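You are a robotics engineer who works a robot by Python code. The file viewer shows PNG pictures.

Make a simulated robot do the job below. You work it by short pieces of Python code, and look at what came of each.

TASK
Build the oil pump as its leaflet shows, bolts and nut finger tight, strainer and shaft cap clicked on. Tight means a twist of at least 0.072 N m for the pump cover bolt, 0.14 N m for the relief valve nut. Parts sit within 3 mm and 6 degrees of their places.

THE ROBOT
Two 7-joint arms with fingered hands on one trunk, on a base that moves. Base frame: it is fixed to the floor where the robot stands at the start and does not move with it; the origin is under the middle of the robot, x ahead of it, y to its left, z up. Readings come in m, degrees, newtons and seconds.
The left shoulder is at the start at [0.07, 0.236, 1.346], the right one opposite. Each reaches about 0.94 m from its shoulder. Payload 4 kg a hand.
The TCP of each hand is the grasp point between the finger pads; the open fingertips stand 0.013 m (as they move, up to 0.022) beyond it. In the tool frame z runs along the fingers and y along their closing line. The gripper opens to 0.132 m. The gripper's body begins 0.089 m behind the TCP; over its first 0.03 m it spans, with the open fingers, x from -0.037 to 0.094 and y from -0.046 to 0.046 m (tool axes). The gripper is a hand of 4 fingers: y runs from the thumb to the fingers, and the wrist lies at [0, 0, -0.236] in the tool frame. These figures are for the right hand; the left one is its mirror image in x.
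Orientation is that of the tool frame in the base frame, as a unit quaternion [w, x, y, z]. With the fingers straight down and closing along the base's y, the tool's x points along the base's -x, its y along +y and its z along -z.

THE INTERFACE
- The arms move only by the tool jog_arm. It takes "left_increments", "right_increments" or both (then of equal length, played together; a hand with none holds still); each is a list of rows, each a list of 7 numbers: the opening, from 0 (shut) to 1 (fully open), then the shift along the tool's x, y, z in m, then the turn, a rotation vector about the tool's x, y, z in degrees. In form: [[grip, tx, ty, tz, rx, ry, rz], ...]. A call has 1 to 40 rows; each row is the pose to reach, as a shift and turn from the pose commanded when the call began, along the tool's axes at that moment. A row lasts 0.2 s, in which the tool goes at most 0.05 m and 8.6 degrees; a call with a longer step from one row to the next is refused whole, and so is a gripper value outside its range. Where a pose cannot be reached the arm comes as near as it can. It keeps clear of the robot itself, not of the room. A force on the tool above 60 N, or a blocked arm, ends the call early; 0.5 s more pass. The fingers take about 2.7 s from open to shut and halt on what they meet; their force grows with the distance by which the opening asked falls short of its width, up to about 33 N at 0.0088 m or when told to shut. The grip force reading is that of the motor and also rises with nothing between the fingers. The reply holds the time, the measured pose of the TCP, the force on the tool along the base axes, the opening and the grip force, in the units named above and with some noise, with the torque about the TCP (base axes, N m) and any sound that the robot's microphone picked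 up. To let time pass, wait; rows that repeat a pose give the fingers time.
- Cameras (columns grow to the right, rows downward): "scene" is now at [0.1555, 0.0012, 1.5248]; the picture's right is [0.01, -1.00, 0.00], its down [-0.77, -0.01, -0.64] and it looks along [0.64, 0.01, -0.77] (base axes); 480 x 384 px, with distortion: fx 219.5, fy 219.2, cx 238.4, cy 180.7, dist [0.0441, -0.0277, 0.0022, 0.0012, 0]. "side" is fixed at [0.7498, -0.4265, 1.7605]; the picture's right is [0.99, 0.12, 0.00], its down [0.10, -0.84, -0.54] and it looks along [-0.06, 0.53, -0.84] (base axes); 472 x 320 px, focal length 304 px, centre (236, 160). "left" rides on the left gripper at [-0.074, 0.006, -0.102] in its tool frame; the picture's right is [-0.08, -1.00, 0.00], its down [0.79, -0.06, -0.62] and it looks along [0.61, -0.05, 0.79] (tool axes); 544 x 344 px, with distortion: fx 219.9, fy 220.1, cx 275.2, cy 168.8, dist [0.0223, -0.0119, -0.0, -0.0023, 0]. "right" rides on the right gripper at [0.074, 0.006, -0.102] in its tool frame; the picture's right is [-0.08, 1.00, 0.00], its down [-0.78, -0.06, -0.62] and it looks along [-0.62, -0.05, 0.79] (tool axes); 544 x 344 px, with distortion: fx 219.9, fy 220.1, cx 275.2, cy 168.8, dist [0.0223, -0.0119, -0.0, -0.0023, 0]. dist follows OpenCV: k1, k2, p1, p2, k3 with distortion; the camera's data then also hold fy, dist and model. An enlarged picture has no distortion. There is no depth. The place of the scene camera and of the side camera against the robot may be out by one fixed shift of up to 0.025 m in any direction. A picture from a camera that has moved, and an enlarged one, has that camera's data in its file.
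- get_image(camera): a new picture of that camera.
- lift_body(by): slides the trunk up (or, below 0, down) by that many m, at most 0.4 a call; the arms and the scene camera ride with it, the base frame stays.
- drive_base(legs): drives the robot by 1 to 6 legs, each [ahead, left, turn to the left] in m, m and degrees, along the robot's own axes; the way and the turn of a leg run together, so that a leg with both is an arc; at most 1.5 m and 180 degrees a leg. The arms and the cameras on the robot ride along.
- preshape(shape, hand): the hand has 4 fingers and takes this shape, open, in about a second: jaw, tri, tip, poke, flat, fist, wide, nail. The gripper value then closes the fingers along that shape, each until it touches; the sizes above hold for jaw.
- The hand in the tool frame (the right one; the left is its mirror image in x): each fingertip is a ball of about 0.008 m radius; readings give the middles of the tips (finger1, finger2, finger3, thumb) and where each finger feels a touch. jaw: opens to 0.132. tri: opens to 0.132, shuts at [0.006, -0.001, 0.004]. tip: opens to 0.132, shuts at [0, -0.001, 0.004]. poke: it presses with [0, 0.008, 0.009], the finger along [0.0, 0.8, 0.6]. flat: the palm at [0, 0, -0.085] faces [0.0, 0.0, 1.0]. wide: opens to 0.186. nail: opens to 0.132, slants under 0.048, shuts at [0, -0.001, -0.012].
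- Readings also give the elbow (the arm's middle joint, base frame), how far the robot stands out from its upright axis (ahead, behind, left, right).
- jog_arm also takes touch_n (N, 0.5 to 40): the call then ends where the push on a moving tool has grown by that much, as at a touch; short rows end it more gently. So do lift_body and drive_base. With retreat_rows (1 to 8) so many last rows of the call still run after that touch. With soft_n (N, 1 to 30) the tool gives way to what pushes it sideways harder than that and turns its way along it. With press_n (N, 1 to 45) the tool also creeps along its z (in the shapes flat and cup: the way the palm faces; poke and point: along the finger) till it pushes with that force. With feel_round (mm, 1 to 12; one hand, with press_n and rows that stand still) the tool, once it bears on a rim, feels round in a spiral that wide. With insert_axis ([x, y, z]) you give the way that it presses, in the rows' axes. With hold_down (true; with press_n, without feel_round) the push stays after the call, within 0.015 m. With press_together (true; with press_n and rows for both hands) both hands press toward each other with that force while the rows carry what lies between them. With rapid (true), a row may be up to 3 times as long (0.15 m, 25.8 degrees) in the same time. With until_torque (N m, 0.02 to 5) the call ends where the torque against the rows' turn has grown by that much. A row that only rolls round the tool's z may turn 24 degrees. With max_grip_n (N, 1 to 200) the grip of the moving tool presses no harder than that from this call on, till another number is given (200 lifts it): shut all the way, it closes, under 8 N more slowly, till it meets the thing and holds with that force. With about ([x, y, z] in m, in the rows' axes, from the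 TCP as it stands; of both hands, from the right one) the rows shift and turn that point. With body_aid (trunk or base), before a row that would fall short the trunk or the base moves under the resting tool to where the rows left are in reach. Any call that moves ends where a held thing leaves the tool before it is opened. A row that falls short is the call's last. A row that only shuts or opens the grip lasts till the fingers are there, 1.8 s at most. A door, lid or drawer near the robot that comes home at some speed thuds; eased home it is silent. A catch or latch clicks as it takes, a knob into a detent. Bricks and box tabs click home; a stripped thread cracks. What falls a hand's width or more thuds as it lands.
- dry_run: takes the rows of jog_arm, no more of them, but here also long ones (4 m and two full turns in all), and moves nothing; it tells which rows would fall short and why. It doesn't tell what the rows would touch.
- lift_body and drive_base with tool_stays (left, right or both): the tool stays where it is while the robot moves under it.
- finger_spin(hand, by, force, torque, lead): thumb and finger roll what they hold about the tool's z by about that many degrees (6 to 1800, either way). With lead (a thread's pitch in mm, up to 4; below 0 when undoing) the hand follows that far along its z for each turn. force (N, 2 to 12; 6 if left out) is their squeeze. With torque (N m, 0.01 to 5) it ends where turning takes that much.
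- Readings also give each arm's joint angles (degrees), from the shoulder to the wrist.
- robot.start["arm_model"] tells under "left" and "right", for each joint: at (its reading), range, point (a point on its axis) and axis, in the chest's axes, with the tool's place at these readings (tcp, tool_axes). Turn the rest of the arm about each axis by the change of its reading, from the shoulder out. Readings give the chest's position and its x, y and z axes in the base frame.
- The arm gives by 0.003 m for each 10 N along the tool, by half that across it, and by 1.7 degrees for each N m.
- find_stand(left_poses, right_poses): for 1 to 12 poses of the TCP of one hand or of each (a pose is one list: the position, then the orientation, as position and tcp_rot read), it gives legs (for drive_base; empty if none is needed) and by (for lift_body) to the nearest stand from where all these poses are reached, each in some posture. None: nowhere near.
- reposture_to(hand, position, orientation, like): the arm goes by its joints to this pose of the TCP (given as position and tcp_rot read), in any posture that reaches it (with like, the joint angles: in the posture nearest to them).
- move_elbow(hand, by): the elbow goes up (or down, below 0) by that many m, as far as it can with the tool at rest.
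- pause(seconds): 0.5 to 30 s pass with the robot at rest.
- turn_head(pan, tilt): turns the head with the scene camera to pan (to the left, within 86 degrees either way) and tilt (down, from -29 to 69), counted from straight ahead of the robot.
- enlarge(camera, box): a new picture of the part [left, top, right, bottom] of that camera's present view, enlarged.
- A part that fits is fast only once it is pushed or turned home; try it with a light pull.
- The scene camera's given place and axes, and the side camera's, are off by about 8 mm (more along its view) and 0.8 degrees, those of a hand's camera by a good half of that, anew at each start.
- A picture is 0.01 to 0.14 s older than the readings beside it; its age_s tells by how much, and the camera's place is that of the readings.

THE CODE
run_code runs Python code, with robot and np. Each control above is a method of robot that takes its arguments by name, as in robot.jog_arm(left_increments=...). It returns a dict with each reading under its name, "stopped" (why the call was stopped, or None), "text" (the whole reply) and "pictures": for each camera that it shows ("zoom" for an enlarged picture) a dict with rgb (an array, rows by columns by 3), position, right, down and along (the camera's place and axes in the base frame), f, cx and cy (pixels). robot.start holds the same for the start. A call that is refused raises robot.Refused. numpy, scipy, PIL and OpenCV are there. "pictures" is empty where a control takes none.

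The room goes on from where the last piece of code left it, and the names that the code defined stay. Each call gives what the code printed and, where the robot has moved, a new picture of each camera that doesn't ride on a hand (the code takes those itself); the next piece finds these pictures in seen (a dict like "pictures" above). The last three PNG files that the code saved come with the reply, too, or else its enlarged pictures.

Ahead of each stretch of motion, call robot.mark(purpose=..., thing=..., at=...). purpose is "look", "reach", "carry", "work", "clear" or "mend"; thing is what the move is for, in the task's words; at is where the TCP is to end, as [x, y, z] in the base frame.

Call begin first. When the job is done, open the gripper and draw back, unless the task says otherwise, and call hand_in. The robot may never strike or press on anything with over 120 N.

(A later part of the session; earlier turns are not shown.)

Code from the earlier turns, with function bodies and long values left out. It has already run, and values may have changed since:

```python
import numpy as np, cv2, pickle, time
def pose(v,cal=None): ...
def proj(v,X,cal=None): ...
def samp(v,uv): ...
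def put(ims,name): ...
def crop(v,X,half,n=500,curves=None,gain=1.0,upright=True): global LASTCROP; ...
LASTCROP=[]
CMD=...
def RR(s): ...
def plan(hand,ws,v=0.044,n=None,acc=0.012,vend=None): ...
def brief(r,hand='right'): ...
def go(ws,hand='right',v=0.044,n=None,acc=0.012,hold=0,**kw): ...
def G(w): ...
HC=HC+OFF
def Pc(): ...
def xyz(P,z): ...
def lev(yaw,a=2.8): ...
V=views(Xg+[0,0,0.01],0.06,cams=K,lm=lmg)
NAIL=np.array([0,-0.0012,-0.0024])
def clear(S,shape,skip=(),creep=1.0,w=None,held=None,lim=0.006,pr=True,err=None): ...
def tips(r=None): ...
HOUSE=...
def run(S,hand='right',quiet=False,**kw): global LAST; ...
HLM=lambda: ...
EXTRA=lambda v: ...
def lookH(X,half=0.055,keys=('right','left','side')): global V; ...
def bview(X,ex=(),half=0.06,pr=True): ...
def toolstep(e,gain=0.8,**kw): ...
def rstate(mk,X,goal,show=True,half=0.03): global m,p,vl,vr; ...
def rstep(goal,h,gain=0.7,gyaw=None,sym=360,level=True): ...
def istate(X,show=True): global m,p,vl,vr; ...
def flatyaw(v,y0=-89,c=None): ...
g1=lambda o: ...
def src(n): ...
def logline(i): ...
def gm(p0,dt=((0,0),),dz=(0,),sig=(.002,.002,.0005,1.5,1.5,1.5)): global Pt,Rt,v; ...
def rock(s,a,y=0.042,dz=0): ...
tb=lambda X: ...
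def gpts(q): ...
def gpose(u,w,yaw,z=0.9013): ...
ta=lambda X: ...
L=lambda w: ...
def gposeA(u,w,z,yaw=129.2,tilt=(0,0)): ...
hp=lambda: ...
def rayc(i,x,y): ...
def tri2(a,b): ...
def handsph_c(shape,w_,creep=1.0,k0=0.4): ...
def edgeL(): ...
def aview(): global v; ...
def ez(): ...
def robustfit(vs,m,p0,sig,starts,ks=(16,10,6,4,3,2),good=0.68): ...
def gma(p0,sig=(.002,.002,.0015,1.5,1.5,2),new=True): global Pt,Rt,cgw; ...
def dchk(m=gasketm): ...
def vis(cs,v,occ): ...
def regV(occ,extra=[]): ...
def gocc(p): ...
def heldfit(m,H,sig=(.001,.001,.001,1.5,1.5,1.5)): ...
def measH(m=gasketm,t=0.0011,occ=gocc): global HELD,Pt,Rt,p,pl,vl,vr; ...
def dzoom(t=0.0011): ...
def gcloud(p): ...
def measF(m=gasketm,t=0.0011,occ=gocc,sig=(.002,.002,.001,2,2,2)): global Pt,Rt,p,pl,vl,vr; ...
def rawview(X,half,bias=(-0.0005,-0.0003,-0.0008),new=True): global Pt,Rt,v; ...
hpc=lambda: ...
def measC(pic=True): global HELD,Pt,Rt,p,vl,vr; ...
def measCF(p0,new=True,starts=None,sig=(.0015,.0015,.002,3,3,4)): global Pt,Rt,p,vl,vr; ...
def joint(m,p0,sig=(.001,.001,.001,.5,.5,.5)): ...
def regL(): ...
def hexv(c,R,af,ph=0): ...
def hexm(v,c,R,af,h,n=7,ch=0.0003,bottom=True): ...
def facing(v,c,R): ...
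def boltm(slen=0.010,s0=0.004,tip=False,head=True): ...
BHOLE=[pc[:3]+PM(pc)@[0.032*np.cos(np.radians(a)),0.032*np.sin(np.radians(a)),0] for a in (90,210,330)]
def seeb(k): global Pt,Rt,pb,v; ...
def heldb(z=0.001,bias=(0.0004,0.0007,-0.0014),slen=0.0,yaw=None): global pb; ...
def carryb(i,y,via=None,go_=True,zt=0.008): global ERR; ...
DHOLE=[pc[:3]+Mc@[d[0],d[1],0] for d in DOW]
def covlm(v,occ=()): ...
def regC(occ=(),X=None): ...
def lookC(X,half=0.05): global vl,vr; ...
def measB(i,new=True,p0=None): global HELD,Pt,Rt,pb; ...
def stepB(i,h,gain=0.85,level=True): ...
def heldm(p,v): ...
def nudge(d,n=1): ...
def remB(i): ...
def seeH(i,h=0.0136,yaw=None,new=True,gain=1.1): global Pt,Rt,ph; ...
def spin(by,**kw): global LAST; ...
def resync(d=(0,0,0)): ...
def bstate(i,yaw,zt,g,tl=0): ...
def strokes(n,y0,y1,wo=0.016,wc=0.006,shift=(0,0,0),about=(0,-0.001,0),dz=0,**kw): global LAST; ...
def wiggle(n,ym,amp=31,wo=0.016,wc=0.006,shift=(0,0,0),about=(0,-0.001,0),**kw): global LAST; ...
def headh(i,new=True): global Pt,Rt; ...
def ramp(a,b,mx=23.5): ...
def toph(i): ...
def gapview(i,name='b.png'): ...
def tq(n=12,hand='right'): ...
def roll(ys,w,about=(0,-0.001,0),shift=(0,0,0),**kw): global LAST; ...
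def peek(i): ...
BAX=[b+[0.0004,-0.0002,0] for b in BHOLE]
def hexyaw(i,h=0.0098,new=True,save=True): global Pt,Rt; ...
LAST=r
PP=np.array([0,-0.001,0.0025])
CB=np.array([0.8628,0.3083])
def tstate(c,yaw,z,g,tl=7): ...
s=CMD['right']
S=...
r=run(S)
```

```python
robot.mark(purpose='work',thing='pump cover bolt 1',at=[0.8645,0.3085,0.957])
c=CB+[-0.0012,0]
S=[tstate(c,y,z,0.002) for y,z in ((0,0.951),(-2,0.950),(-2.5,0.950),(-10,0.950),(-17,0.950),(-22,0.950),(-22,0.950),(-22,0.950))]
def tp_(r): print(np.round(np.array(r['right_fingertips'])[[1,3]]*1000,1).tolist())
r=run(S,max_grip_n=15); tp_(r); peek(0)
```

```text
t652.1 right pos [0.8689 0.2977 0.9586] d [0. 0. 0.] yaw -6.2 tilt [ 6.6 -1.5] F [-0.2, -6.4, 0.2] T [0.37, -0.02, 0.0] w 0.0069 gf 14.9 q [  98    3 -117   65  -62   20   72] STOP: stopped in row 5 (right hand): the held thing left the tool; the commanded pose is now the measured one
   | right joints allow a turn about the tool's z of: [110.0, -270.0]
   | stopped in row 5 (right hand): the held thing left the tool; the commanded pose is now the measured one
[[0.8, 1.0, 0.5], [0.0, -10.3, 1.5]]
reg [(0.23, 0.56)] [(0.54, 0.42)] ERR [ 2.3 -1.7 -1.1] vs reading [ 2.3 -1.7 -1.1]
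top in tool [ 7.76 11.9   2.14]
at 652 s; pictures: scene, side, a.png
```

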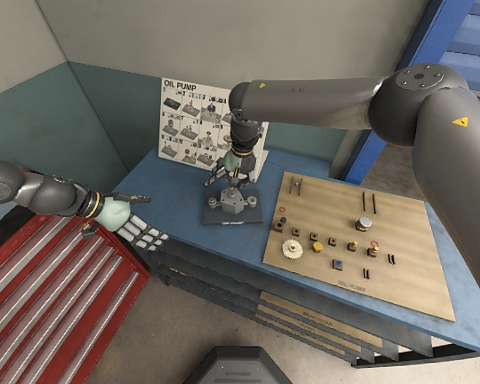

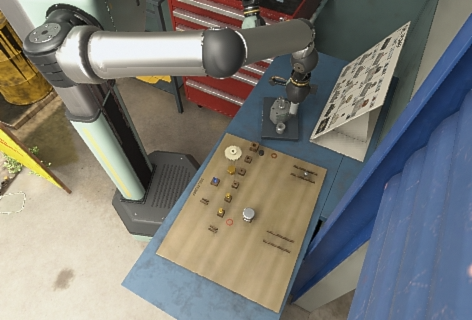

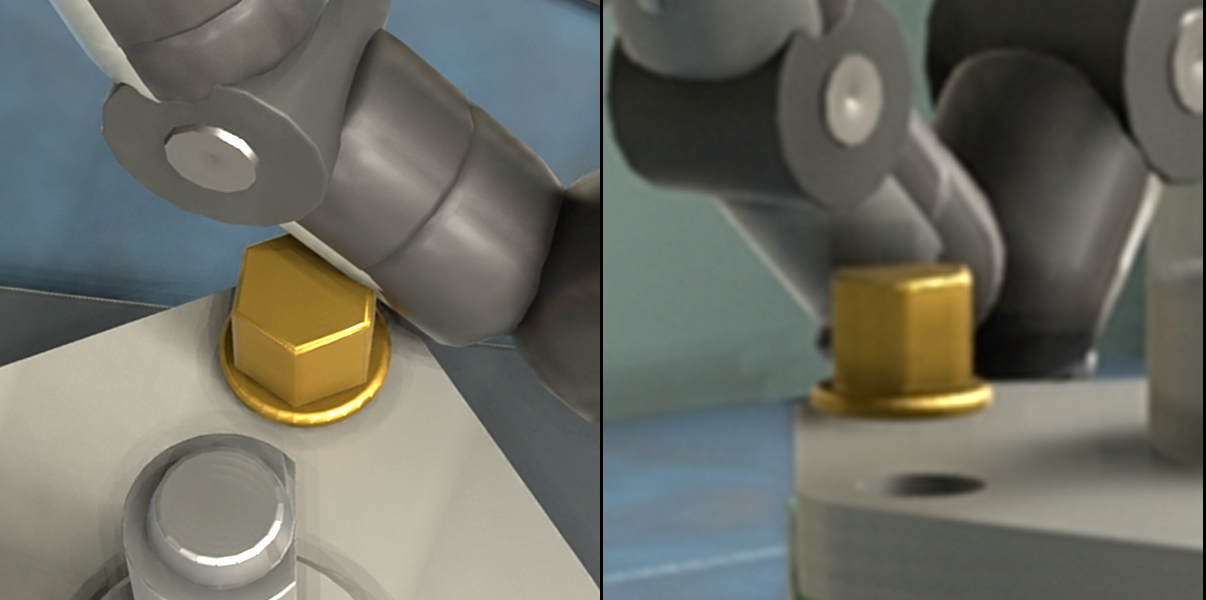

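```python
s=CMD['right']; robot.mark(purpose='mend',thing='pump cover bolt 1',at=[0.8635,0.309,0.974])
w=tstate(CB,42,0.976,0.016,2.5)
ws=[dict(P=s['P']+[0.001,-0.002,0.019],g=G(0.004),b=0.006),dict(w,P=w['P']+[0,0,0.001],b=0.002),dict(w,P=xyz(w['P'],0.974))]
S=plan('right',ws,v=0.04,acc=0.006); r=run(S); tp_(r)
lookH(BHOLE[0]+[0,0,0.01],0.06); vr,vl,vs=V['right'],V['left'],V['side']; print(np.round(vl['adj']*1000,2)); regC(); print(np.round(vl['adj']*1000,2)); hx=hexyaw(0,save=False)
X=xyz(HC,0.935); put([crop(vr,BHOLE[0],0.04,500,covlm(vr),gain=1.2),crop(vs,X,0.09,500,HOUSE+covlm(vs),gain=1.4),crop(vl,X,0.07,500,covlm(vl)+HOUSE,gain=1.4)],'a.png')
```

```text
t656.3 right pos [0.8616 0.3116 0.9721] d [-0.6  2.6 -1.9] yaw 41.7 tilt [2.  1.9] F [-0.5, -0.3, -0.8] T [0.0, 0.02, -0.01] w 0.0159 gf 0.0 q [ 104   -6 -129   61  -58   33   30]  
   | right joints allow a turn about the tool's z of: [160.0, -220.0]
[[-0.7, 15.7, 4.7], [-0.1, -17.6, 2.4]]
[-0.35  1.43  1.79  2.14  8.79  0.97]
reg [(0.41, 0.45)] [(0.62, 0.28)] ERR [ 1.7  2.8 -3.4] vs reading [ 2.3  0.2 -1.5]
[0.2  1.22 1.46 2.13 8.76 1.02]
hex 54.4 vs pads -18 [(0.73, 0.35)] top in tool [ 1.54 -3.7  13.83]
at 656 s; pictures: scene, side, a.png
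```

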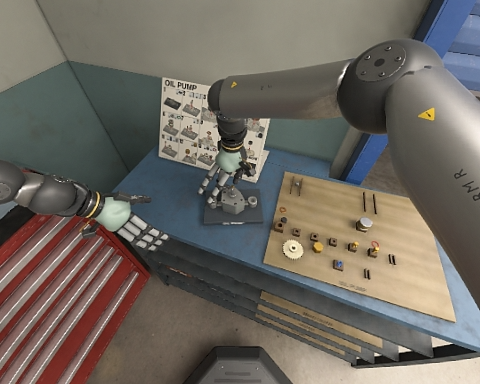

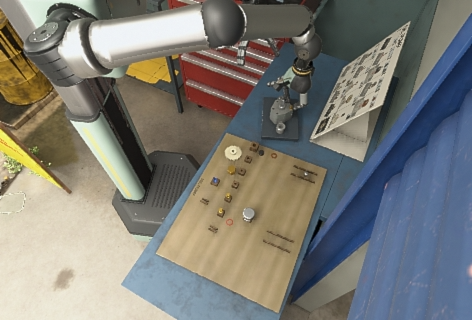

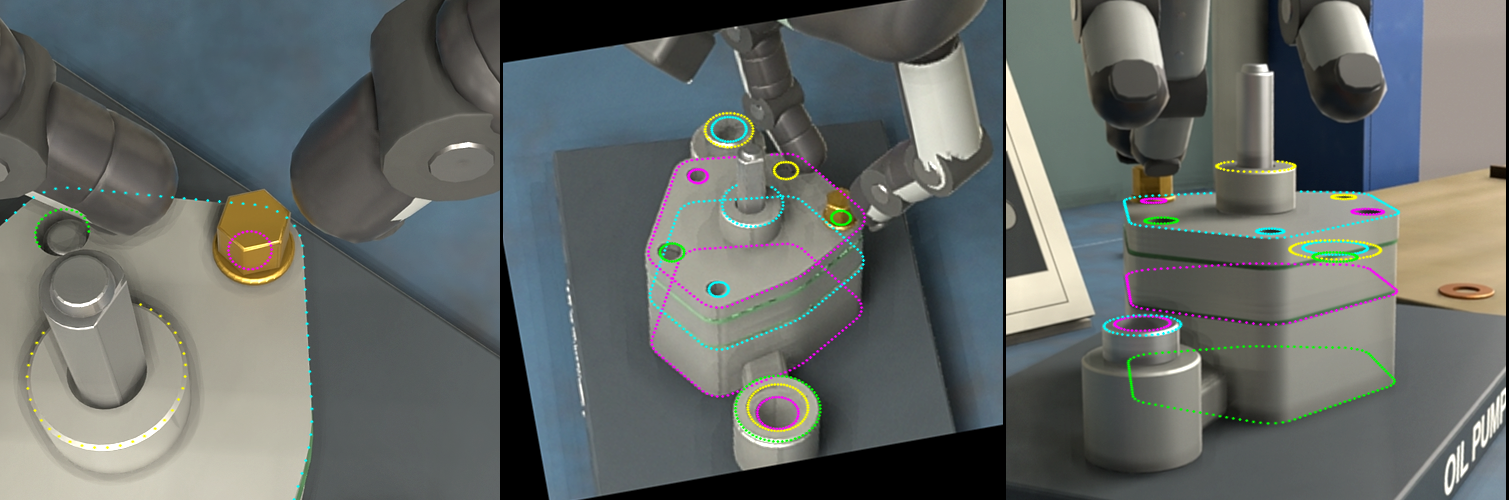

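```python
R=RR(CMD['right']); e=hx[1]; cb=(Pc()+R@e)[:2]; print('bolt in command frame',cb,'d now',np.array(LAST['right_position'])-Pc())
CB=cb+np.array([0.0,0.0012])*1+[0.0002,0]      # part of the present offset is the arm's passing error
S=plan('right',[tstate(CB,13,0.969,0.016,2.5)],v=0.04,acc=0.01)+[tstate(CB,13,z,0.016,2.5) for z in (0.965,0.962,0.960)]
r=run(S); hx=hexyaw(0)
```

```text
bolt in command frame [0.8631 0.3056] d now [-0.0006  0.0026 -0.0019]
t658.8 right pos [0.8616 0.3133 0.9603] d [-1.5  5.6  0.3] yaw 12.8 tilt [2.7 0.5] F [0.5, 0.6, 5.7] T [0.08, 0.0, 0.0] w 0.0178 gf 0.0 q [  99   -4 -121   59  -64   25   54]  
   | right_touch: [-, [0.0035, 0.0157, 0.0128], -, -]
   | right joints allow a turn about the tool's z of: [130.0, -250.0]
hex 55.6 vs pads 13 [(0.58, 0.24)] top in tool [ 0.99 -4.04  1.99]
at 659 s; pictures: scene, side, a.png
```

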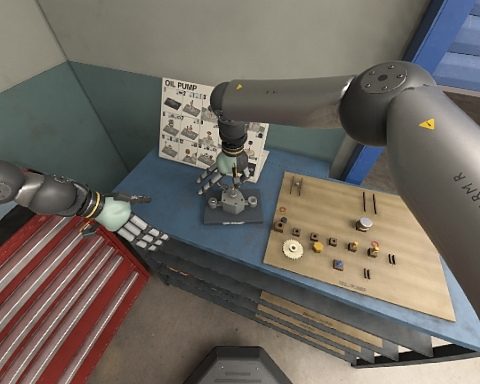

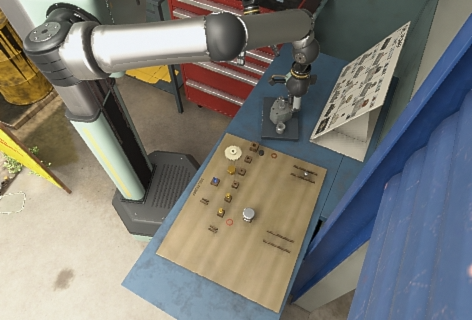

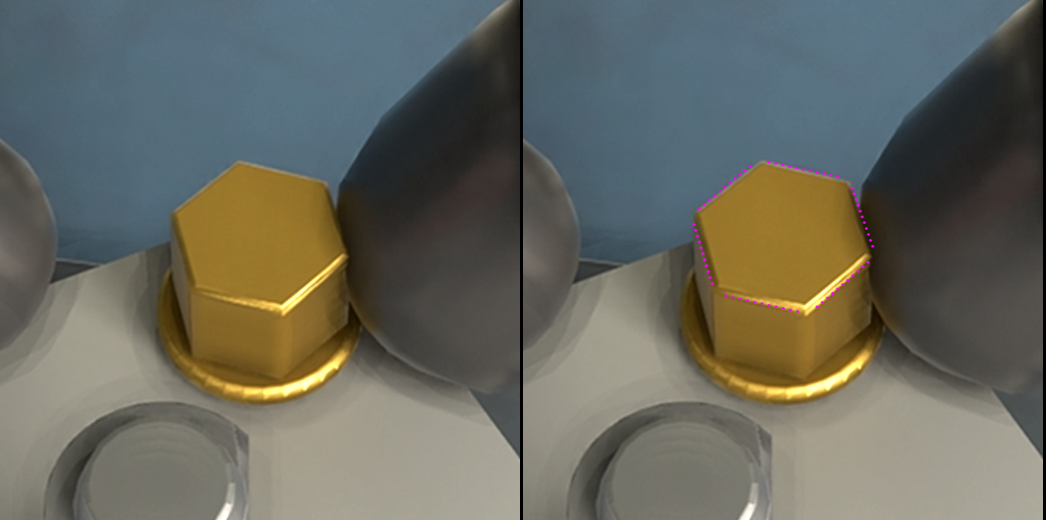

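```python
robot.mark(purpose='work',thing='pump cover bolt 1',at=[0.863,0.310,0.958])
R=RR(CMD['right']); sh=R[:,0]*0.0008+[0,0,-0.0042]
r=roll([13,13,4,-4,-10,-10],[0.016,0.003,0.003,0.003,0.003,0.016],shift=sh,max_grip_n=17); tp_(r); hx=hexyaw(0)
```

```text
t661.0 right pos [0.8662 0.3079 0.9557] d [ 3.5  0.4 -0.1] yaw -10.2 tilt [2.2 0.5] F [7.7, -3.0, 6.4] T [-0.14, -0.22, 0.15] w 0.0166 gf 0.1 q [  96   -4 -116   56  -69   21   72]  
   | right joints allow a turn about the tool's z of: [110.0, -270.0]
[[-0.1, 17.4, 5.1], [0.0, -19.1, 4.8]]
hex 30.8 vs pads 11 [(0.59, 0.28)] top in tool [ 3.28 -0.15 -2.37]
at 666 s; pictures: scene, side, a.png
```

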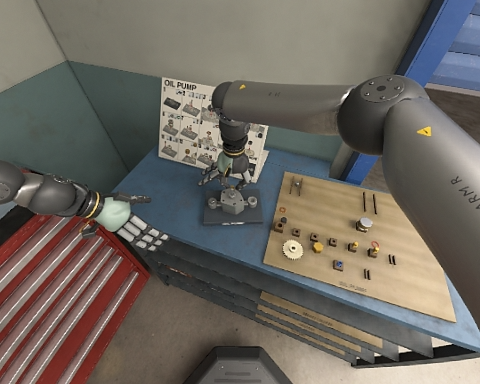

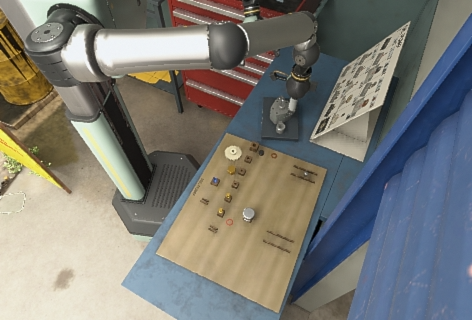

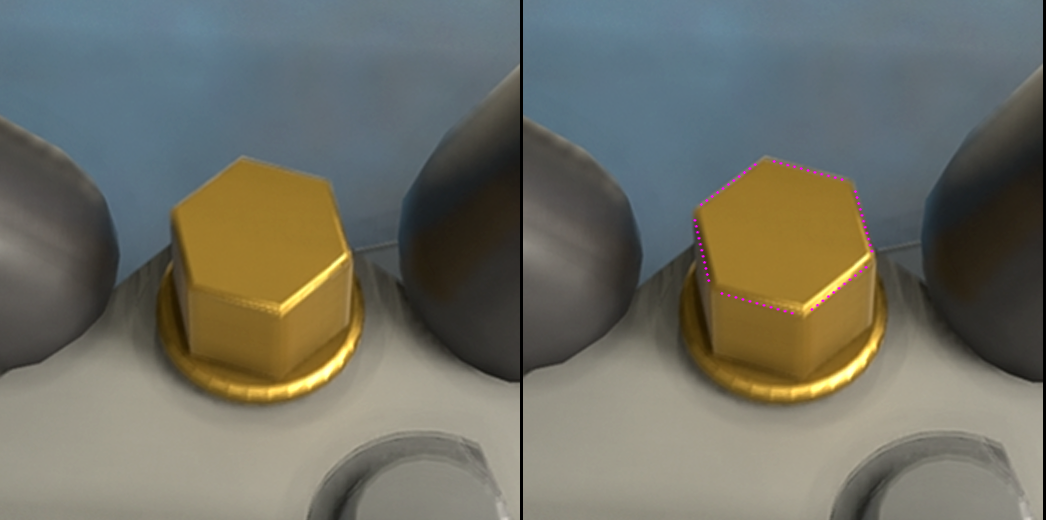

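```python
s=CMD['right']; CB=np.array([0.8628,0.3060])
S=[tstate(CB,-11,z,0.016,2.0) for z in (0.959,0.9625,0.9635)]; r=run(S); hx=hexyaw(0)
```

```text
t670.1 right pos [0.8632 0.3082 0.9604] d [ 0.2  1.3 -3.1] yaw -11.2 tilt [ 2.  -0.3] F [1.4, -1.2, 3.9] T [-0.11, 0.02, 0.03] w 0.0152 gf 0.0 q [  97   -3 -116   59  -68   20   75]  
   | right joints allow a turn about the tool's z of: [110.0, -270.0]
hex 33.5 vs pads 15 [(0.55, 0.37)] top in tool [ 1.12 -1.    2.26]
at 672 s; pictures: scene, side, a.png
```

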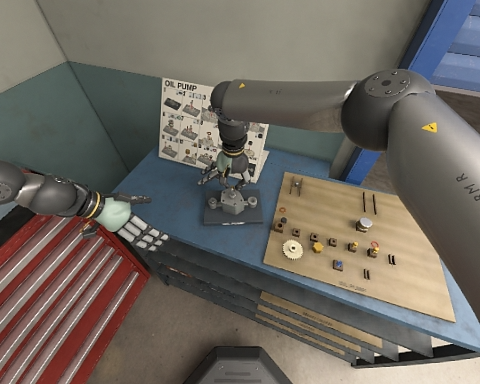

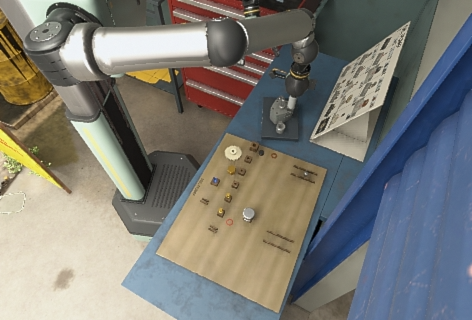

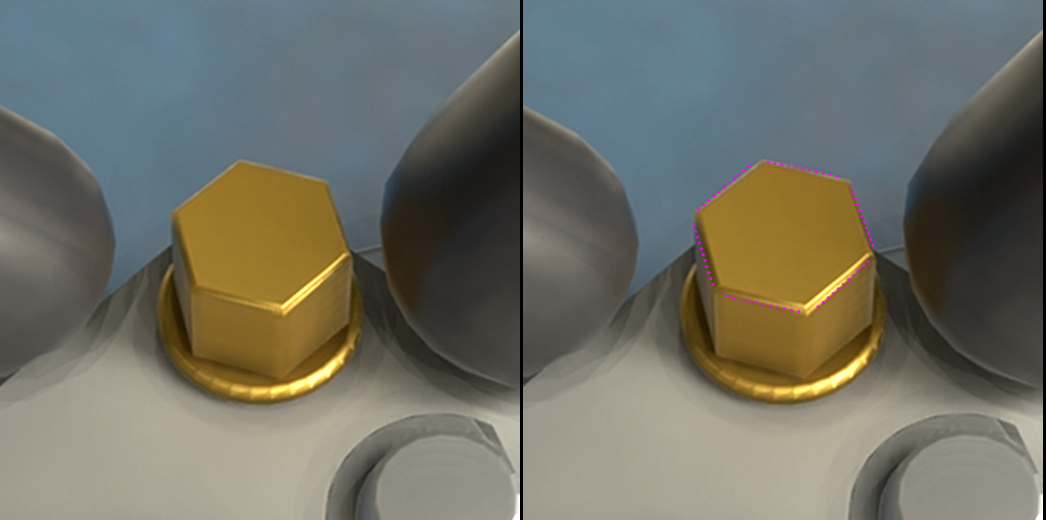

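```python
def cam(turn,dz=-0.005,ex=0.0,ey=0.0,S_=17,**kw):
    y=CMD['right']['yaw']; R=RR(CMD['right']); sh=R[:,0]*ex+R[:,1]*ey+[0,0,dz]
    ys=[y,y]+list(np.linspace(y,y-turn,int(np.ceil(turn/9))+1)[1:])
    r=roll(ys,[0.011]+[0.002]*(len(ys)-1),shift=sh,max_grip_n=S_,**kw); tp_(r); r1=r
    if r['stopped'] and 'measured' in r['stopped']: resync(); up=0.001
    else: up=-dz
    s=dict(CMD['right'],g=G(0.016)); r=run([dict(s,P=s['P']+[0,0,up*0.5]),dict(s,P=s['P']+[0,0,up]),dict(s,P=s['P']+[0,0,up])]); return r1
r1=cam(18,ex=0.001); hx=hexyaw(0)
```

```text
t673.8 right pos [0.8687 0.2997 0.9625] d [ 6.4 -7.3  4. ] yaw -29.9 tilt [ 1.4 -1. ] F [3.8, -6.9, 3.7] T [0.04, 0.04, -0.02] w 0.0052 gf 16.5 q [  95   -2 -112   57  -72   16   91] STOP: stopped in row 4 (right hand): the held thing left the tool; the commanded pose is now the measured one
   | right joints allow a turn about the tool's z of: [90.0, -290.0]
   | stopped in row 4 (right hand): the held thing left the tool; the commanded pose is now the measured one
[[0.0, -1.1, -0.7], [-0.2, -10.7, 2.1]]
t677.4 right pos [0.869  0.3032 0.9602] d [ 0.3  3.5 -3.3] yaw -29.8 tilt [ 1.5 -0.7] F [0.2, 0.1, -0.4] T [-0.05, 0.03, 0.02] w 0.0164 gf 0.1 q [  95   -2 -112   56  -72   16   90]  
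   | right joints allow a turn about the tool's z of: [90.0, -290.0]
hex 42.0 vs pads -18 [(0.67, 0.4)] top in tool [7.37 1.12 2.13]
at 677 s; pictures: scene, side, a.png
```

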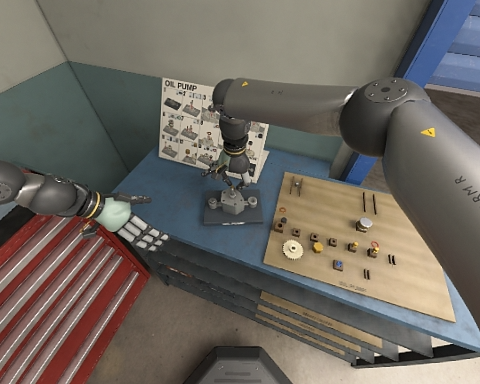

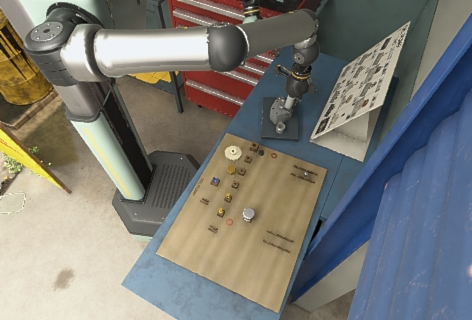

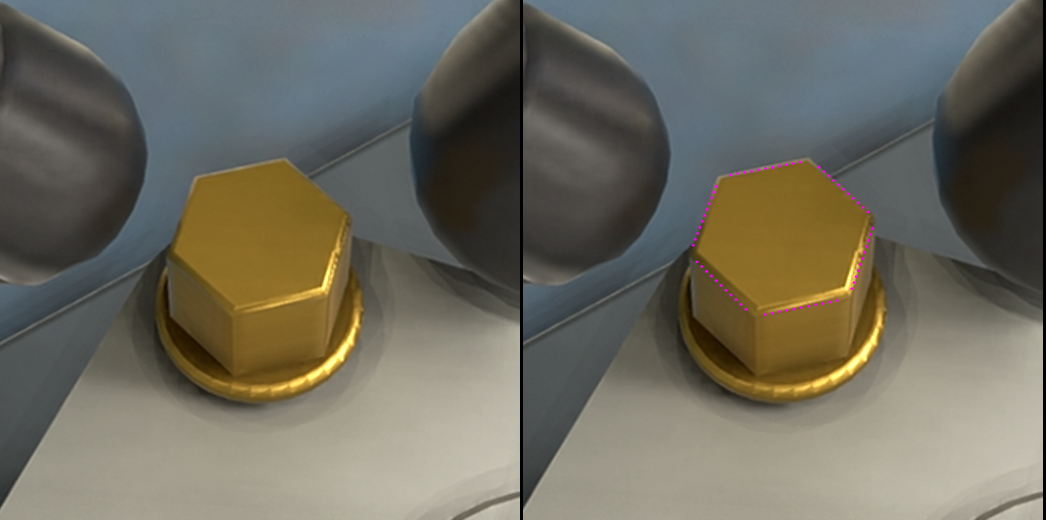

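```python
old=list(LASTCROP); print([(o[0]['cam'],o[4],o[5]) for o in old])
olds=[o[0] for o in old if o[0]['cam']=='left']
lookC(BHOLE[0]+[0,0,0.012],0.045); regC()
X=BHOLE[0]+[0,0,0.002]
put([crop(w,X,0.016,500,gain=2.0) for w in olds+[vl]],'a.png')
```

```text
[('left', 0.022, 600), ('right', 0.04, 500), ('side', 0.09, 500), ('left', 0.07, 500), ('right', 0.016, 520), ('right', 0.016, 520), ('right', 0.016, 520), ('right', 0.016, 520), ('right', 0.016, 520), ('right', 0.016, 520), ('right', 0.016, 520), ('right', 0.016, 520)]
reg [(0.27, 0.6)] [(0.61, 0.36)] ERR [ 2.1  3.6 -4.3] vs reading [ 1.8  0.1 -1. ]
at 677 s; pictures: a.png
```

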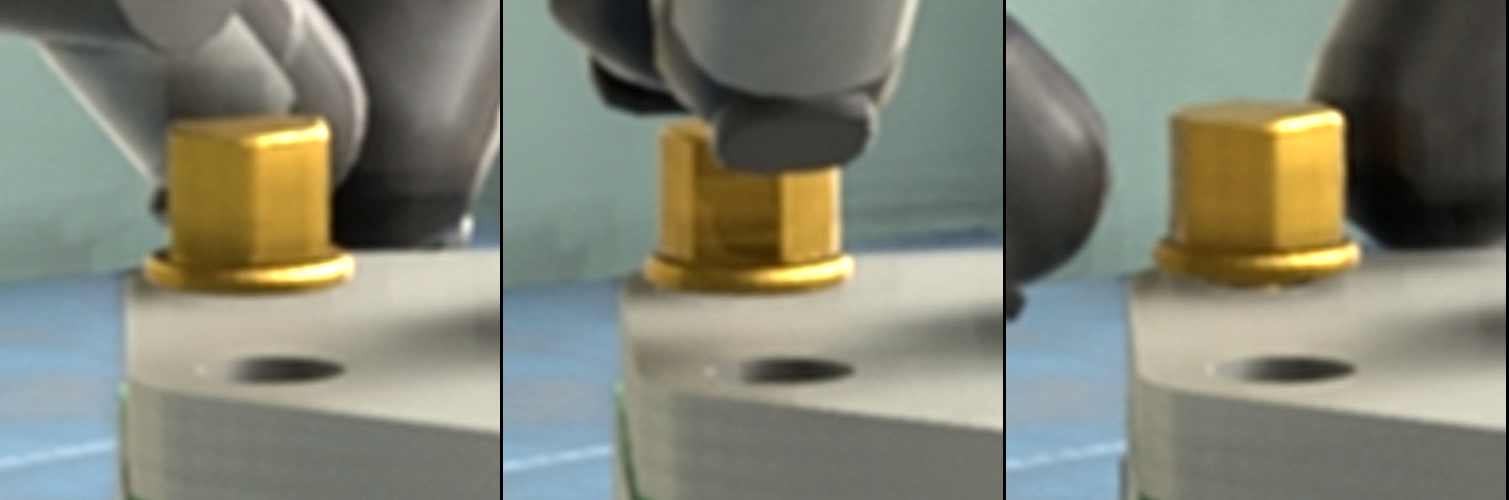

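```python
lookH(xyz(HC,0.94),0.07,keys=('left',)); vn=V['left']; X=xyz(HC,0.94); vo=olds[1]
print(np.round(vo['adj']*1000,2),np.round(vn['adj']*1000,2),np.round(vl['adj']*1000,2))
put([crop(vo,X,0.045,750,gain=1.6),crop(vn,X,0.045,750,gain=1.6)],'a.png')
```

```text
[0.2  1.22 1.46 2.13 8.76 1.02] [-0.25  1.45  1.84  2.23  8.83  1.03] [0.02 1.13 1.65 2.23 8.87 1.03]
at 677 s; pictures: a.png
```

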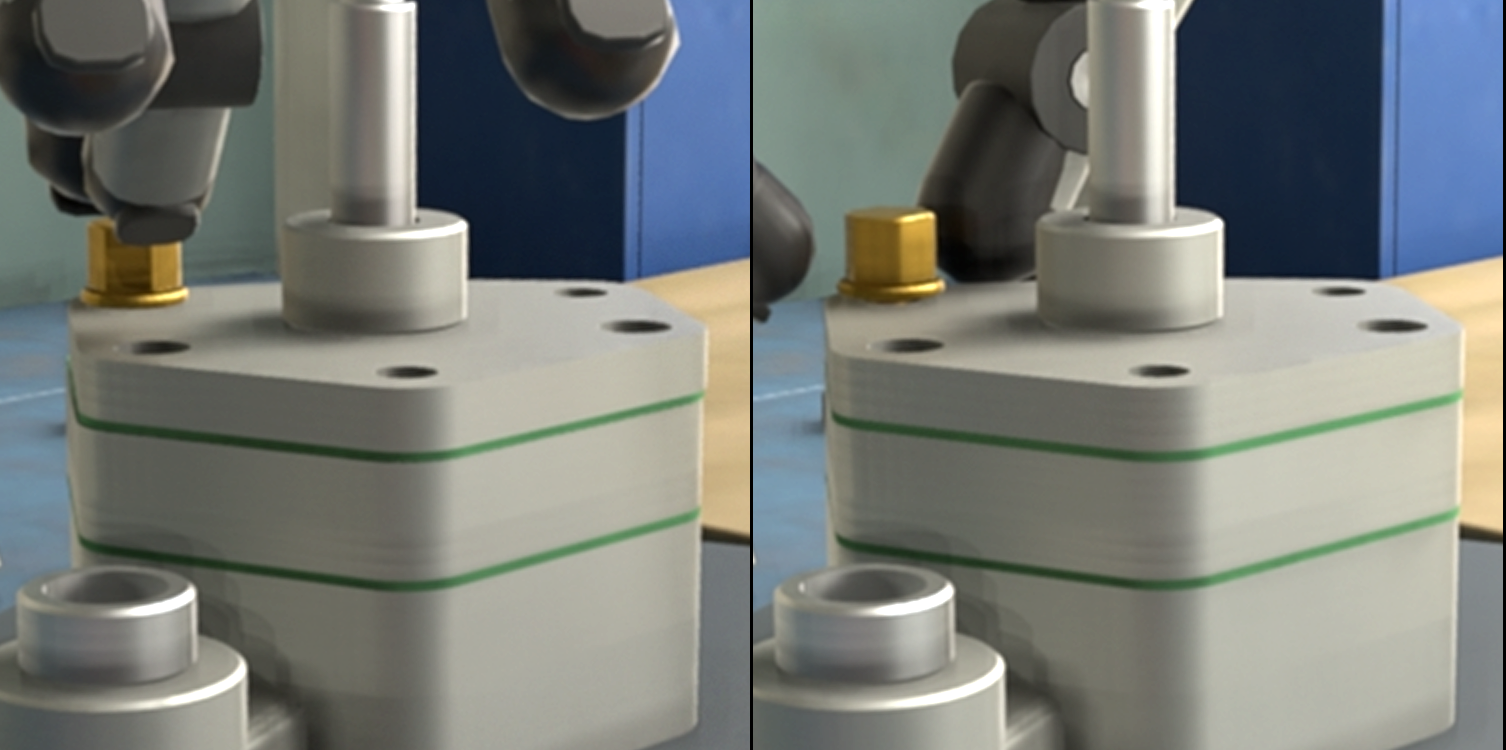

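```python
print(NAIL)
CMD['right']['P']=np.array(LAST['right_position'])+[0.0006,-0.0004,-0.0005]; s=CMD['right']
CB=np.array([0.8630,0.3085])
robot.mark(purpose='mend',thing='pump cover bolt 1',at=[0.863,0.309,0.955])
r=go([dict(P=s['P']+[0,0,0.006],b=0.003),tstate(CB,-12,0.972,0.016,1.5)],acc=0.005)
def shape(n):
    global LAST
    LAST=robot.preshape(shape=n,hand='right'); CMD['right']['g']=1.0
shape('nail')
S=plan('right',[tstate(CB,8,0.972,0.060,1.5),tstate(CB,12,0.966,0.018,1.5)],n=9); 
S=[dict(x,g=G(w)) for x,w in zip(S,np.linspace(0.11,0.018,9))]; S+=[S[-1]]*3
r=run(S,max_grip_n=10); tp_(r); hx=hexyaw(0,h=0.0108,save=False)
lookC(BHOLE[0]+[0,0,0.015],0.05); regC(); X=BHOLE[0]+[0,0,0.016]; put([crop(vr,X,0.03,700,gain=1.4),crop(vl,X,0.03,700,gain=1.6)],'a.png')
```

```text
[ 0.     -0.0012 -0.0024]
t679.7 right pos [0.8618 0.3086 0.972 ] d [-1.4 -0.8  0. ] yaw -11.9 tilt [ 1.7 -0.3] F [0.2, 0.2, 0.4] T [0.0, -0.01, 0.01] w 0.0164 gf 0.0 q [  98   -2 -114   59  -71   19   76]  
   | right joints allow a turn about the tool's z of: [100.0, -270.0]
t683.5 right pos [0.8607 0.3105 0.9675] d [-2.1  1.1  1.5] yaw 11.9 tilt [1.6 0.4] F [-0.2, -0.1, 0.5] T [-0.02, 0.03, -0.01] w 0.0199 gf 1.9 q [  99   -4 -119   60  -67   23   54]  
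   | left_mean force: [-0.09, -0.16, -0.04]
   | right_mean force: [-0.07, -0.05, -0.03]
   | right joints allow a turn about the tool's z of: [130.0, -250.0]
[[-0.6, 16.3, -11.0], [0.4, -20.5, -11.8]]
hex 43.1 vs pads 1 [(0.77, 0.39)] top in tool [-2.09 -1.74  8.35]
reg [(0.29, 0.46)] [(0.61, 0.39)] ERR [-0.6  0.1  0.3] vs reading [ 1.5 -1.  -1.2]
at 683 s; pictures: scene, side, a.png
```

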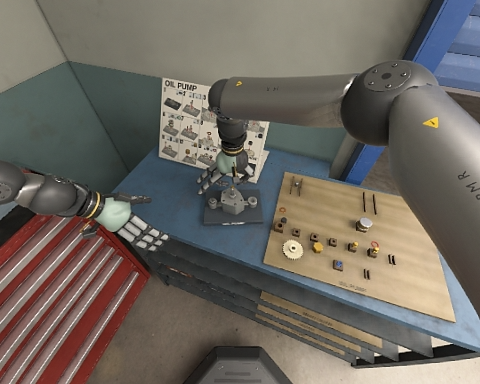

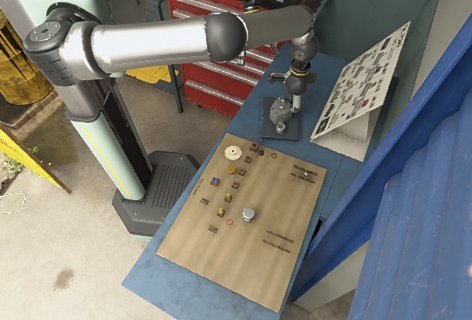

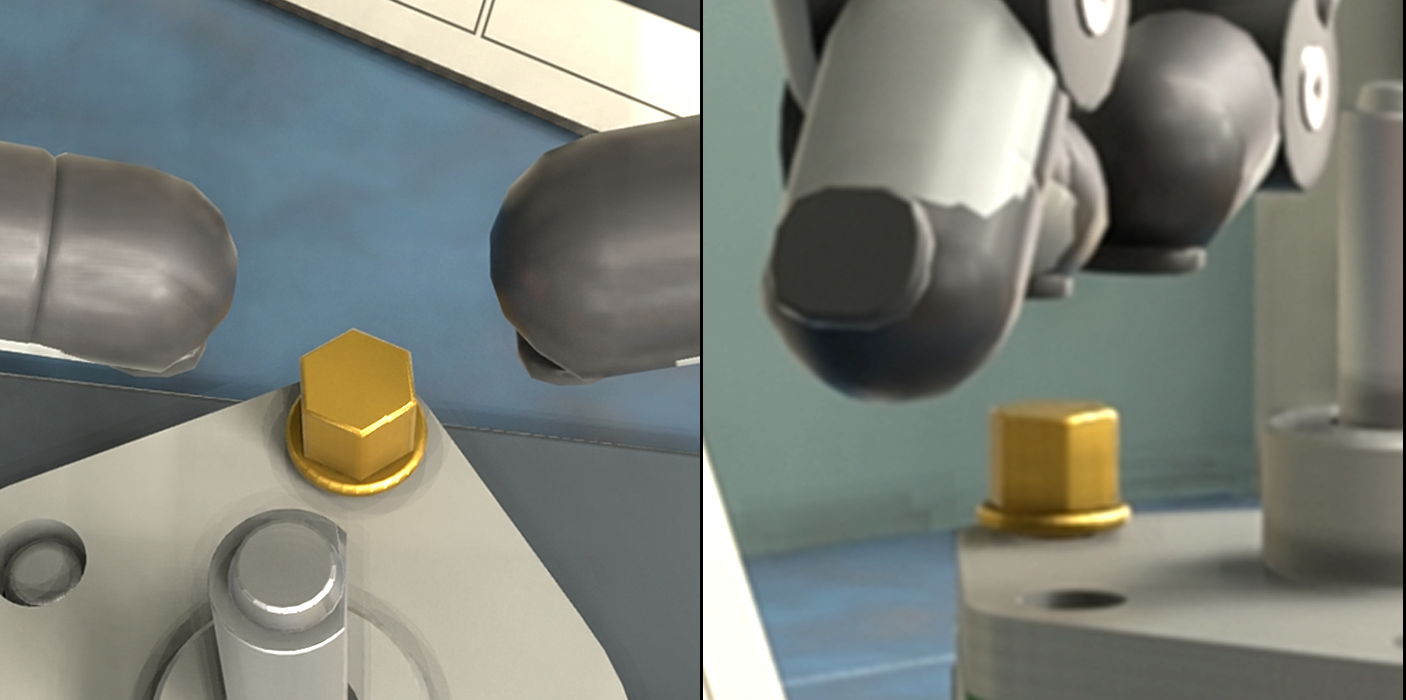

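```python
ERR=np.array([0.0008,-0.0004,-0.0005])
for y in (47,42,37,32,-22,-27,-32,-37,-42):
    o=clear([tstate(CB,y,0.9485,0.015,1.5)],'nail',pr=False,lim=0.008); 
    print(y,', '.join('%s/%s %.1f'%(*k,d*1000) for k,(d,i) in sorted(o.items(),key=lambda x:x[1][0])))
R=RR(CMD['right']); CB=CB+(R[:,0]*-0.0012+R[:,1]*-0.0002)[:2]; print(CB)
S=[tstate(CB,12,z,0.017,1.5) for z in (0.963,0.957,0.952,0.9492,0.9485)]
r=run(S,touch_n=4); hx=hexyaw(0,h=0.0108,save=False)
r=run([dict(CMD['right'],g=G(0.002))],max_grip_n=12); tp_(r); peek(0)
```

```text
47 covr/finger 1.8, covr/thumb 5.5, tower/idle 5.9, shaft/finger 7.3
42 covr/finger 3.6, covr/thumb 5.4, tower/idle 5.9, covr/idle 8.0
37 covr/finger 3.8, covr/thumb 5.4, tower/idle 6.3, dowels/finger 7.9
32 covr/finger 3.8, covr/thumb 5.2, dowels/finger 7.8
-22 covr/thumb 3.1, covr/finger 4.4
-27 covr/thumb 3.1, covr/finger 4.7
-32 covr/thumb 3.1, covr/finger 4.9
-37 covr/thumb 3.1, covr/finger 5.1
-42 covr/thumb 1.3, covr/finger 5.3, shaft/thumb 6.7
[0.8642 0.3086]
t685.0 right pos [0.8604 0.3097 0.9491] d [-3.6  0.2  0.6] yaw 11.9 tilt [1.7 0.4] F [0.7, -0.7, 0.5] T [0.0, 0.01, 0.01] w 0.0164 gf 0.1 q [  97   -4 -120   58  -66   23   53]  
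   | right joints allow a turn about the tool's z of: [130.0, -250.0]
hex 43.7 vs pads 2 [(0.82, 0.24)] top in tool [ -0.86  -1.92 -10.06]
t686.1 right pos [0.8607 0.3109 0.9514] d [-3.3  1.4  2.9] yaw 11.9 tilt [1.6 0.3] F [0.9, -0.8, 4.7] T [-0.01, 0.0, 0.03] w 0.0041 gf 11.9 q [  97   -4 -120   58  -66   23   53]  
   | left_mean force: [-0.26, -0.08, 0.09]
   | right_mean force: [-0.1, -0.79, 2.25]
   | right joints allow a turn about the tool's z of: [130.0, -250.0]
[[0.2, 8.8, -11.0], [-0.2, -13.5, -12.8]]
reg [(0.26, 0.7)] [(0.59, 0.34)] ERR [-1.   0.3  1.6] vs reading [ 2.4 -1.1 -1.3]
top in tool [-1.5  -1.11 -6.52]
at 686 s; pictures: scene, side, a.png
```

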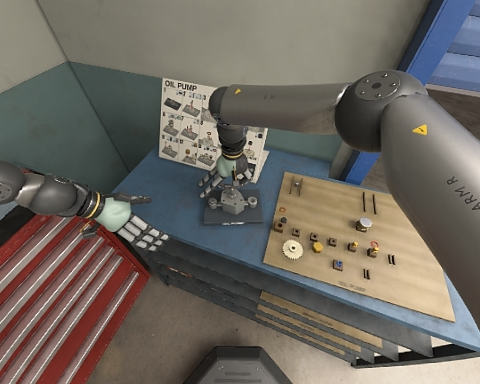

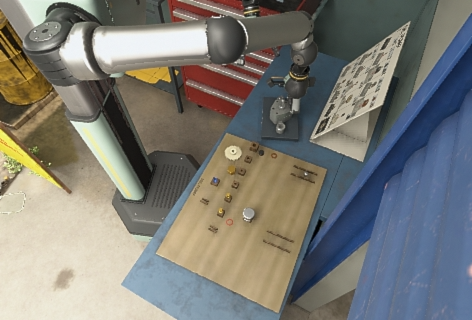

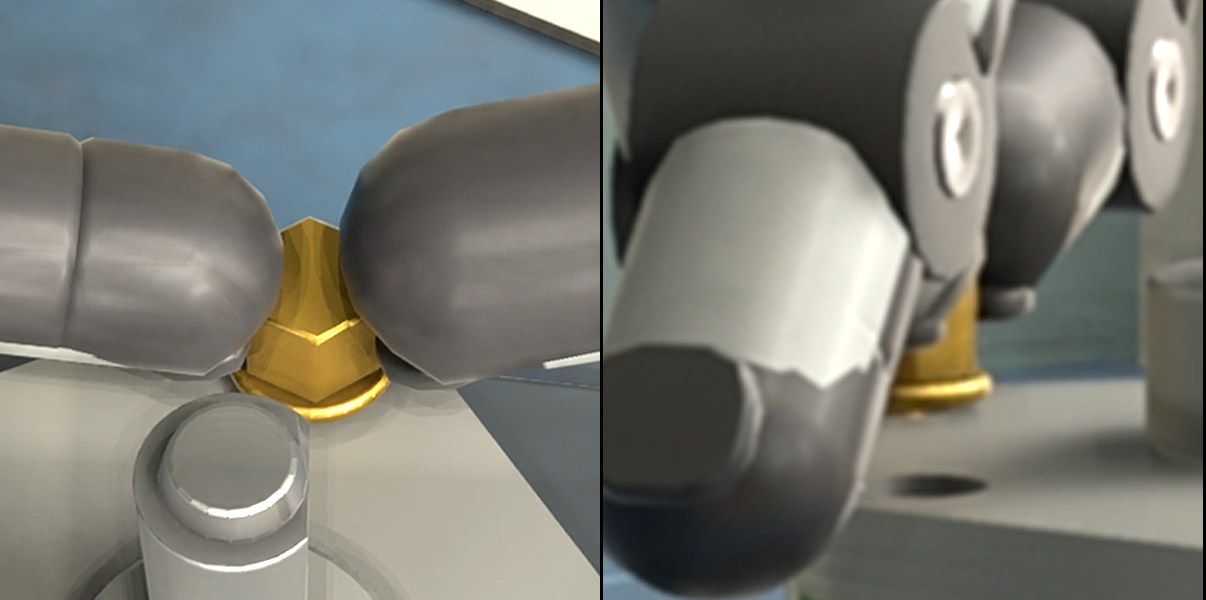

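```python
robot.mark(purpose='work',thing='pump cover bolt 1',at=[0.861,0.310,0.950])
r=roll([-8,-29,-29],[0.002,0.002,0.0145],about=(0,-0.0018,0),max_grip_n=9)
r=strokes(4,33,-29,wo=0.0145,wc=0.002,about=(0,-0.0018,0)); hx=hexyaw(0,h=0.010,save=False); peek(0)
```

```text
t687.8 right pos [0.8618 0.3099 0.9489] d [-3.5  0.6  0.4] yaw -28.7 tilt [1.9 0.4] F [0.1, 0.3, 0.0] T [0.01, 0.01, 0.0] w 0.0149 gf 0.1 q [  94   -3 -112   55  -72   17   89]  
   | right joints allow a turn about the tool's z of: [90.0, -290.0]
t700.3 right pos [0.8638 0.31   0.9491] d [-1.5  0.7  0.6] yaw -28.8 tilt [1.7 0.2] F [0.6, 0.2, 0.6] T [0.0, -0.01, -0.02] w 0.0141 gf 0.0 q [  93   -3 -110   54  -74   15   88]  
   | right joints allow a turn about the tool's z of: [90.0, -290.0]
hex 23.3 vs pads 22 [(0.52, 0.49)] top in tool [ 0.2  -1.81 -9.25]
reg [(0.33, 0.7)] [(0.61, 0.35)] ERR [ 0.2  1.  -0. ] vs reading [ 1.7  0.3 -0.7]
top in tool [ 0.08 -1.35 -8.2 ]
at 700 s; pictures: scene, side, a.png
```

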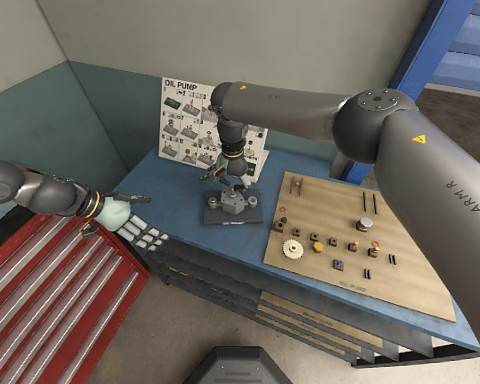

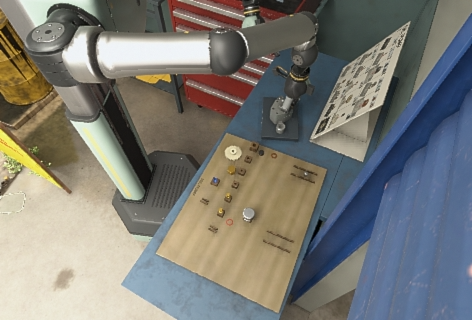

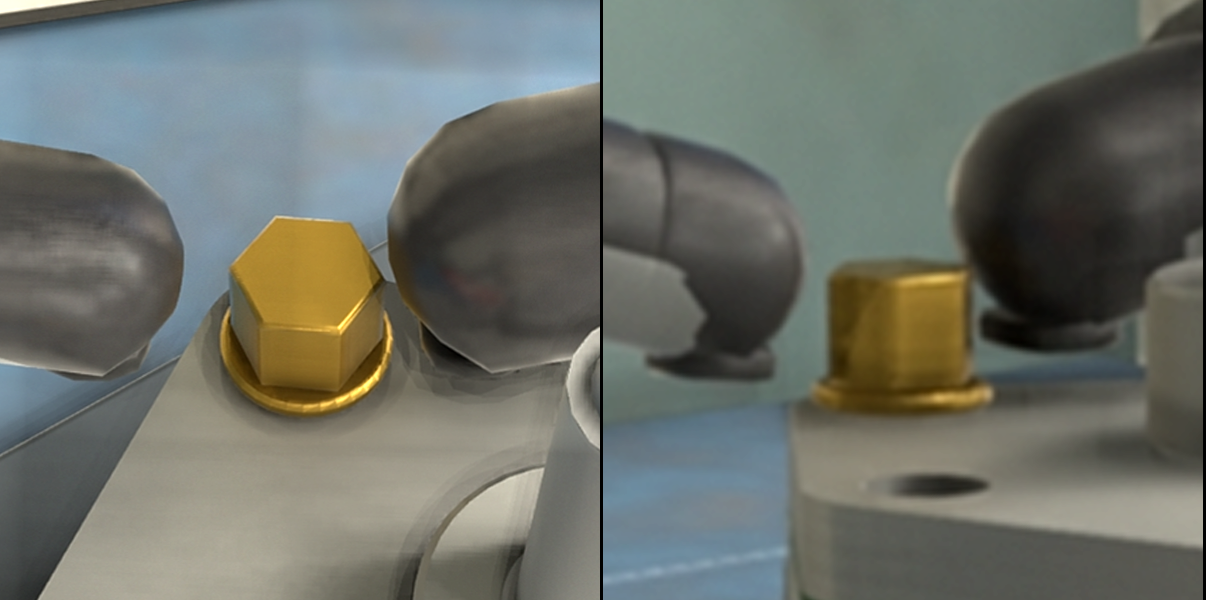

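```python
AB=(0,-0.0018,0)
ys=[-21]+ramp(-21,44); r=roll(ys+[44],[0.0145]*len(ys)+[0.0],about=AB,shift=(0,0,-0.0012),max_grip_n=20); tp_(r)
r=roll(list(np.arange(40,-33,-5.)),0.0,about=AB,shift=(0,0,-0.001),until_torque=0.10); tp_(r); print(r['stopped']); peek(0)
```

```text
t702.6 right pos [0.8608 0.3107 0.9508] d [-2.3  1.7  3.5] yaw 44.2 tilt [1.7 0.1] F [-0.8, -1.2, 8.6] T [-0.01, -0.06, -0.02] w 0.0036 gf 19.8 q [ 101   -5 -127   61  -59   28   27]  
   | right joints allow a turn about the tool's z of: [160.0, -210.0]
[[-0.6, 7.8, -12.1], [-0.5, -12.5, -13.2]]
t706.0 right pos [0.8624 0.3109 0.949 ] d [-2.9  1.6  2.7] yaw -29.2 tilt [1.9 0.1] F [-0.1, 0.5, 7.0] T [0.02, -0.02, 0.03] w 0.001 gf 20.0 q [  93   -3 -111   54  -73   16   89]  
   | right joints allow a turn about the tool's z of: [90.0, -290.0]
[[-0.4, 2.2, -15.4], [-0.4, -5.0, -18.2]]
None
reg [(0.31, 0.63)] [(0.63, 0.36)] ERR [0.2 1.8 2.6] vs reading [ 3.1  0.2 -0.1]
top in tool [-0.32 -2.11 -7.75]
at 706 s; pictures: scene, side, a.png
```

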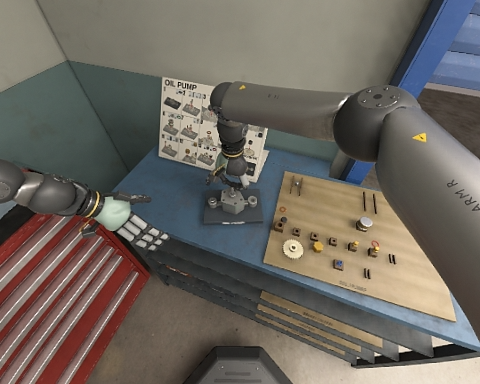

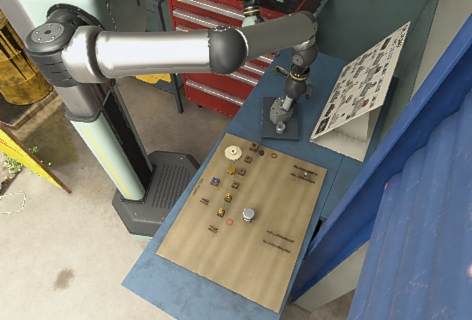

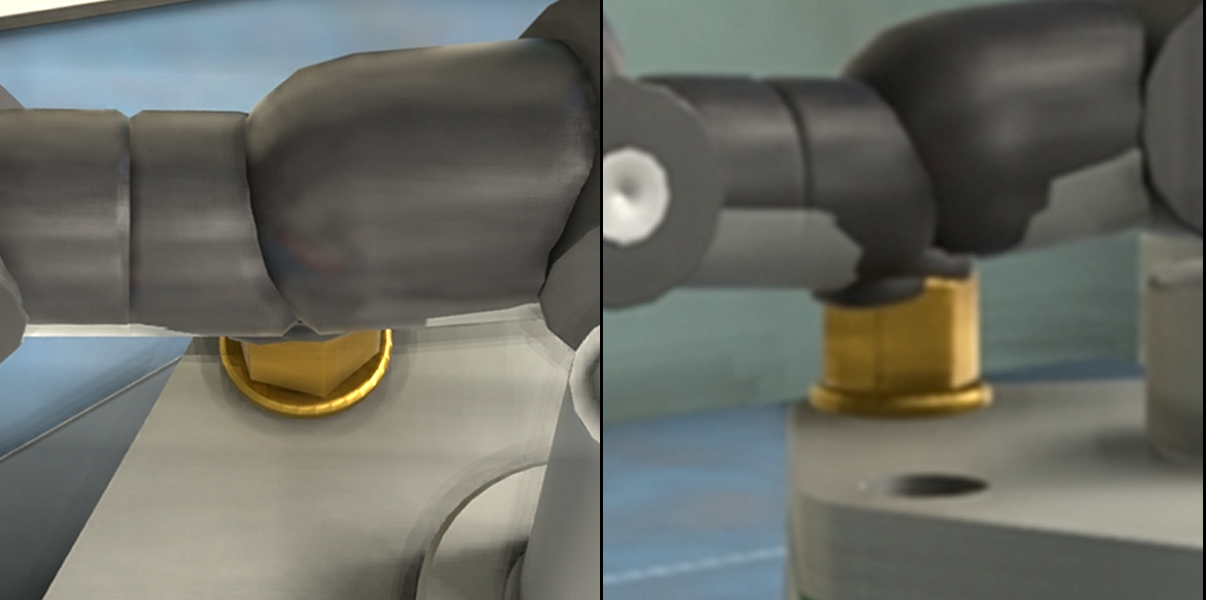

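```python
r=roll([-29],[0.0145],about=AB,shift=(0,0,0.001)); hx=hexyaw(0,h=0.010,save=False)
def edgez(w,c,rad,z0,z1,tw=0.003,sign=0,ch=None):
    """height of the strongest level edge on the vertical through c + rad toward the camera"""
    P,_=pose(w); d=xyz(P-c,0); d/=np.linalg.norm(d); t=np.array([-d[1],d[0],0]); zs=np.arange(z0,z1,0.00002); u=np.linspace(-tw,tw,15)
    Gd=c+zs[:,None,None]*np.array([0,0,1.])+(u[:,None]*t+np.sign(rad)*np.sqrt(rad**2-u**2)[:,None]*d)[None]
    a=samp(w,proj(w,Gd)).astype(float).mean(1); y=(a[:,0]-a[:,2])/(a.sum(1)+30) if ch is None else a.mean(1)
    return zs,y
def flz(w,i=0,c=None):
    c=BAX[i] if c is None else c
    zs,y=edgez(w,c,0.0061,-0.0015,0.005); lo=np.median(y[:25]); hi=np.percentile(y,85); k=np.argmax(y>lo+0.5*(hi-lo)); zf=zs[k]
    zs,y=edgez(w,DHOLE[0],0.0001,-0.002,0.002,tw=0.00009,ch=1); wt=np.clip(np.percentile(y,80)-y-12,0,None); zh=(zs*wt).sum()/wt.sum()
    return round(zf*1000,2),round(zh*1000,2),round((zf-zh)*1000,2)
lookC(BHOLE[0]+[0,0,0.012],0.045); regC()
print([flz(w) for w in olds],flz(vn),flz(vl))
X=BHOLE[0]+[0,0,0.002]; put([crop(w,X,0.016,500,gain=2.0) for w in (olds[0],olds[1],vl)],'a.png')
```

```text
t706.6 right pos [0.8628 0.3116 0.9516] d [-2.5  2.3  4.3] yaw -28.8 tilt [ 1.9 -0. ] F [-0.8, -0.6, 6.5] T [0.01, -0.02, 0.02] w 0.0076 gf 0.0 q [  94   -3 -111   55  -73   16   89]  
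   | right joints allow a turn about the tool's z of: [90.0, -290.0]
hex 11.1 vs pads 10 [(0.39, 0.32)] top in tool [-0.48 -1.33 -6.75]
reg [(0.28, 0.61)] [(0.57, 0.39)] ERR [-0.4  0.7  3.2] vs reading [ 2.  -1.6 -1.1]
[(np.float64(0.22), np.float64(0.05), np.float64(0.17)), (np.float64(0.24), np.float64(-0.04), np.float64(0.28))] (np.float64(0.9), np.float64(0.12), np.float64(0.78)) (np.float64(0.3), np.float64(0.02), np.float64(0.28))
at 707 s; pictures: scene, side, a.png
```

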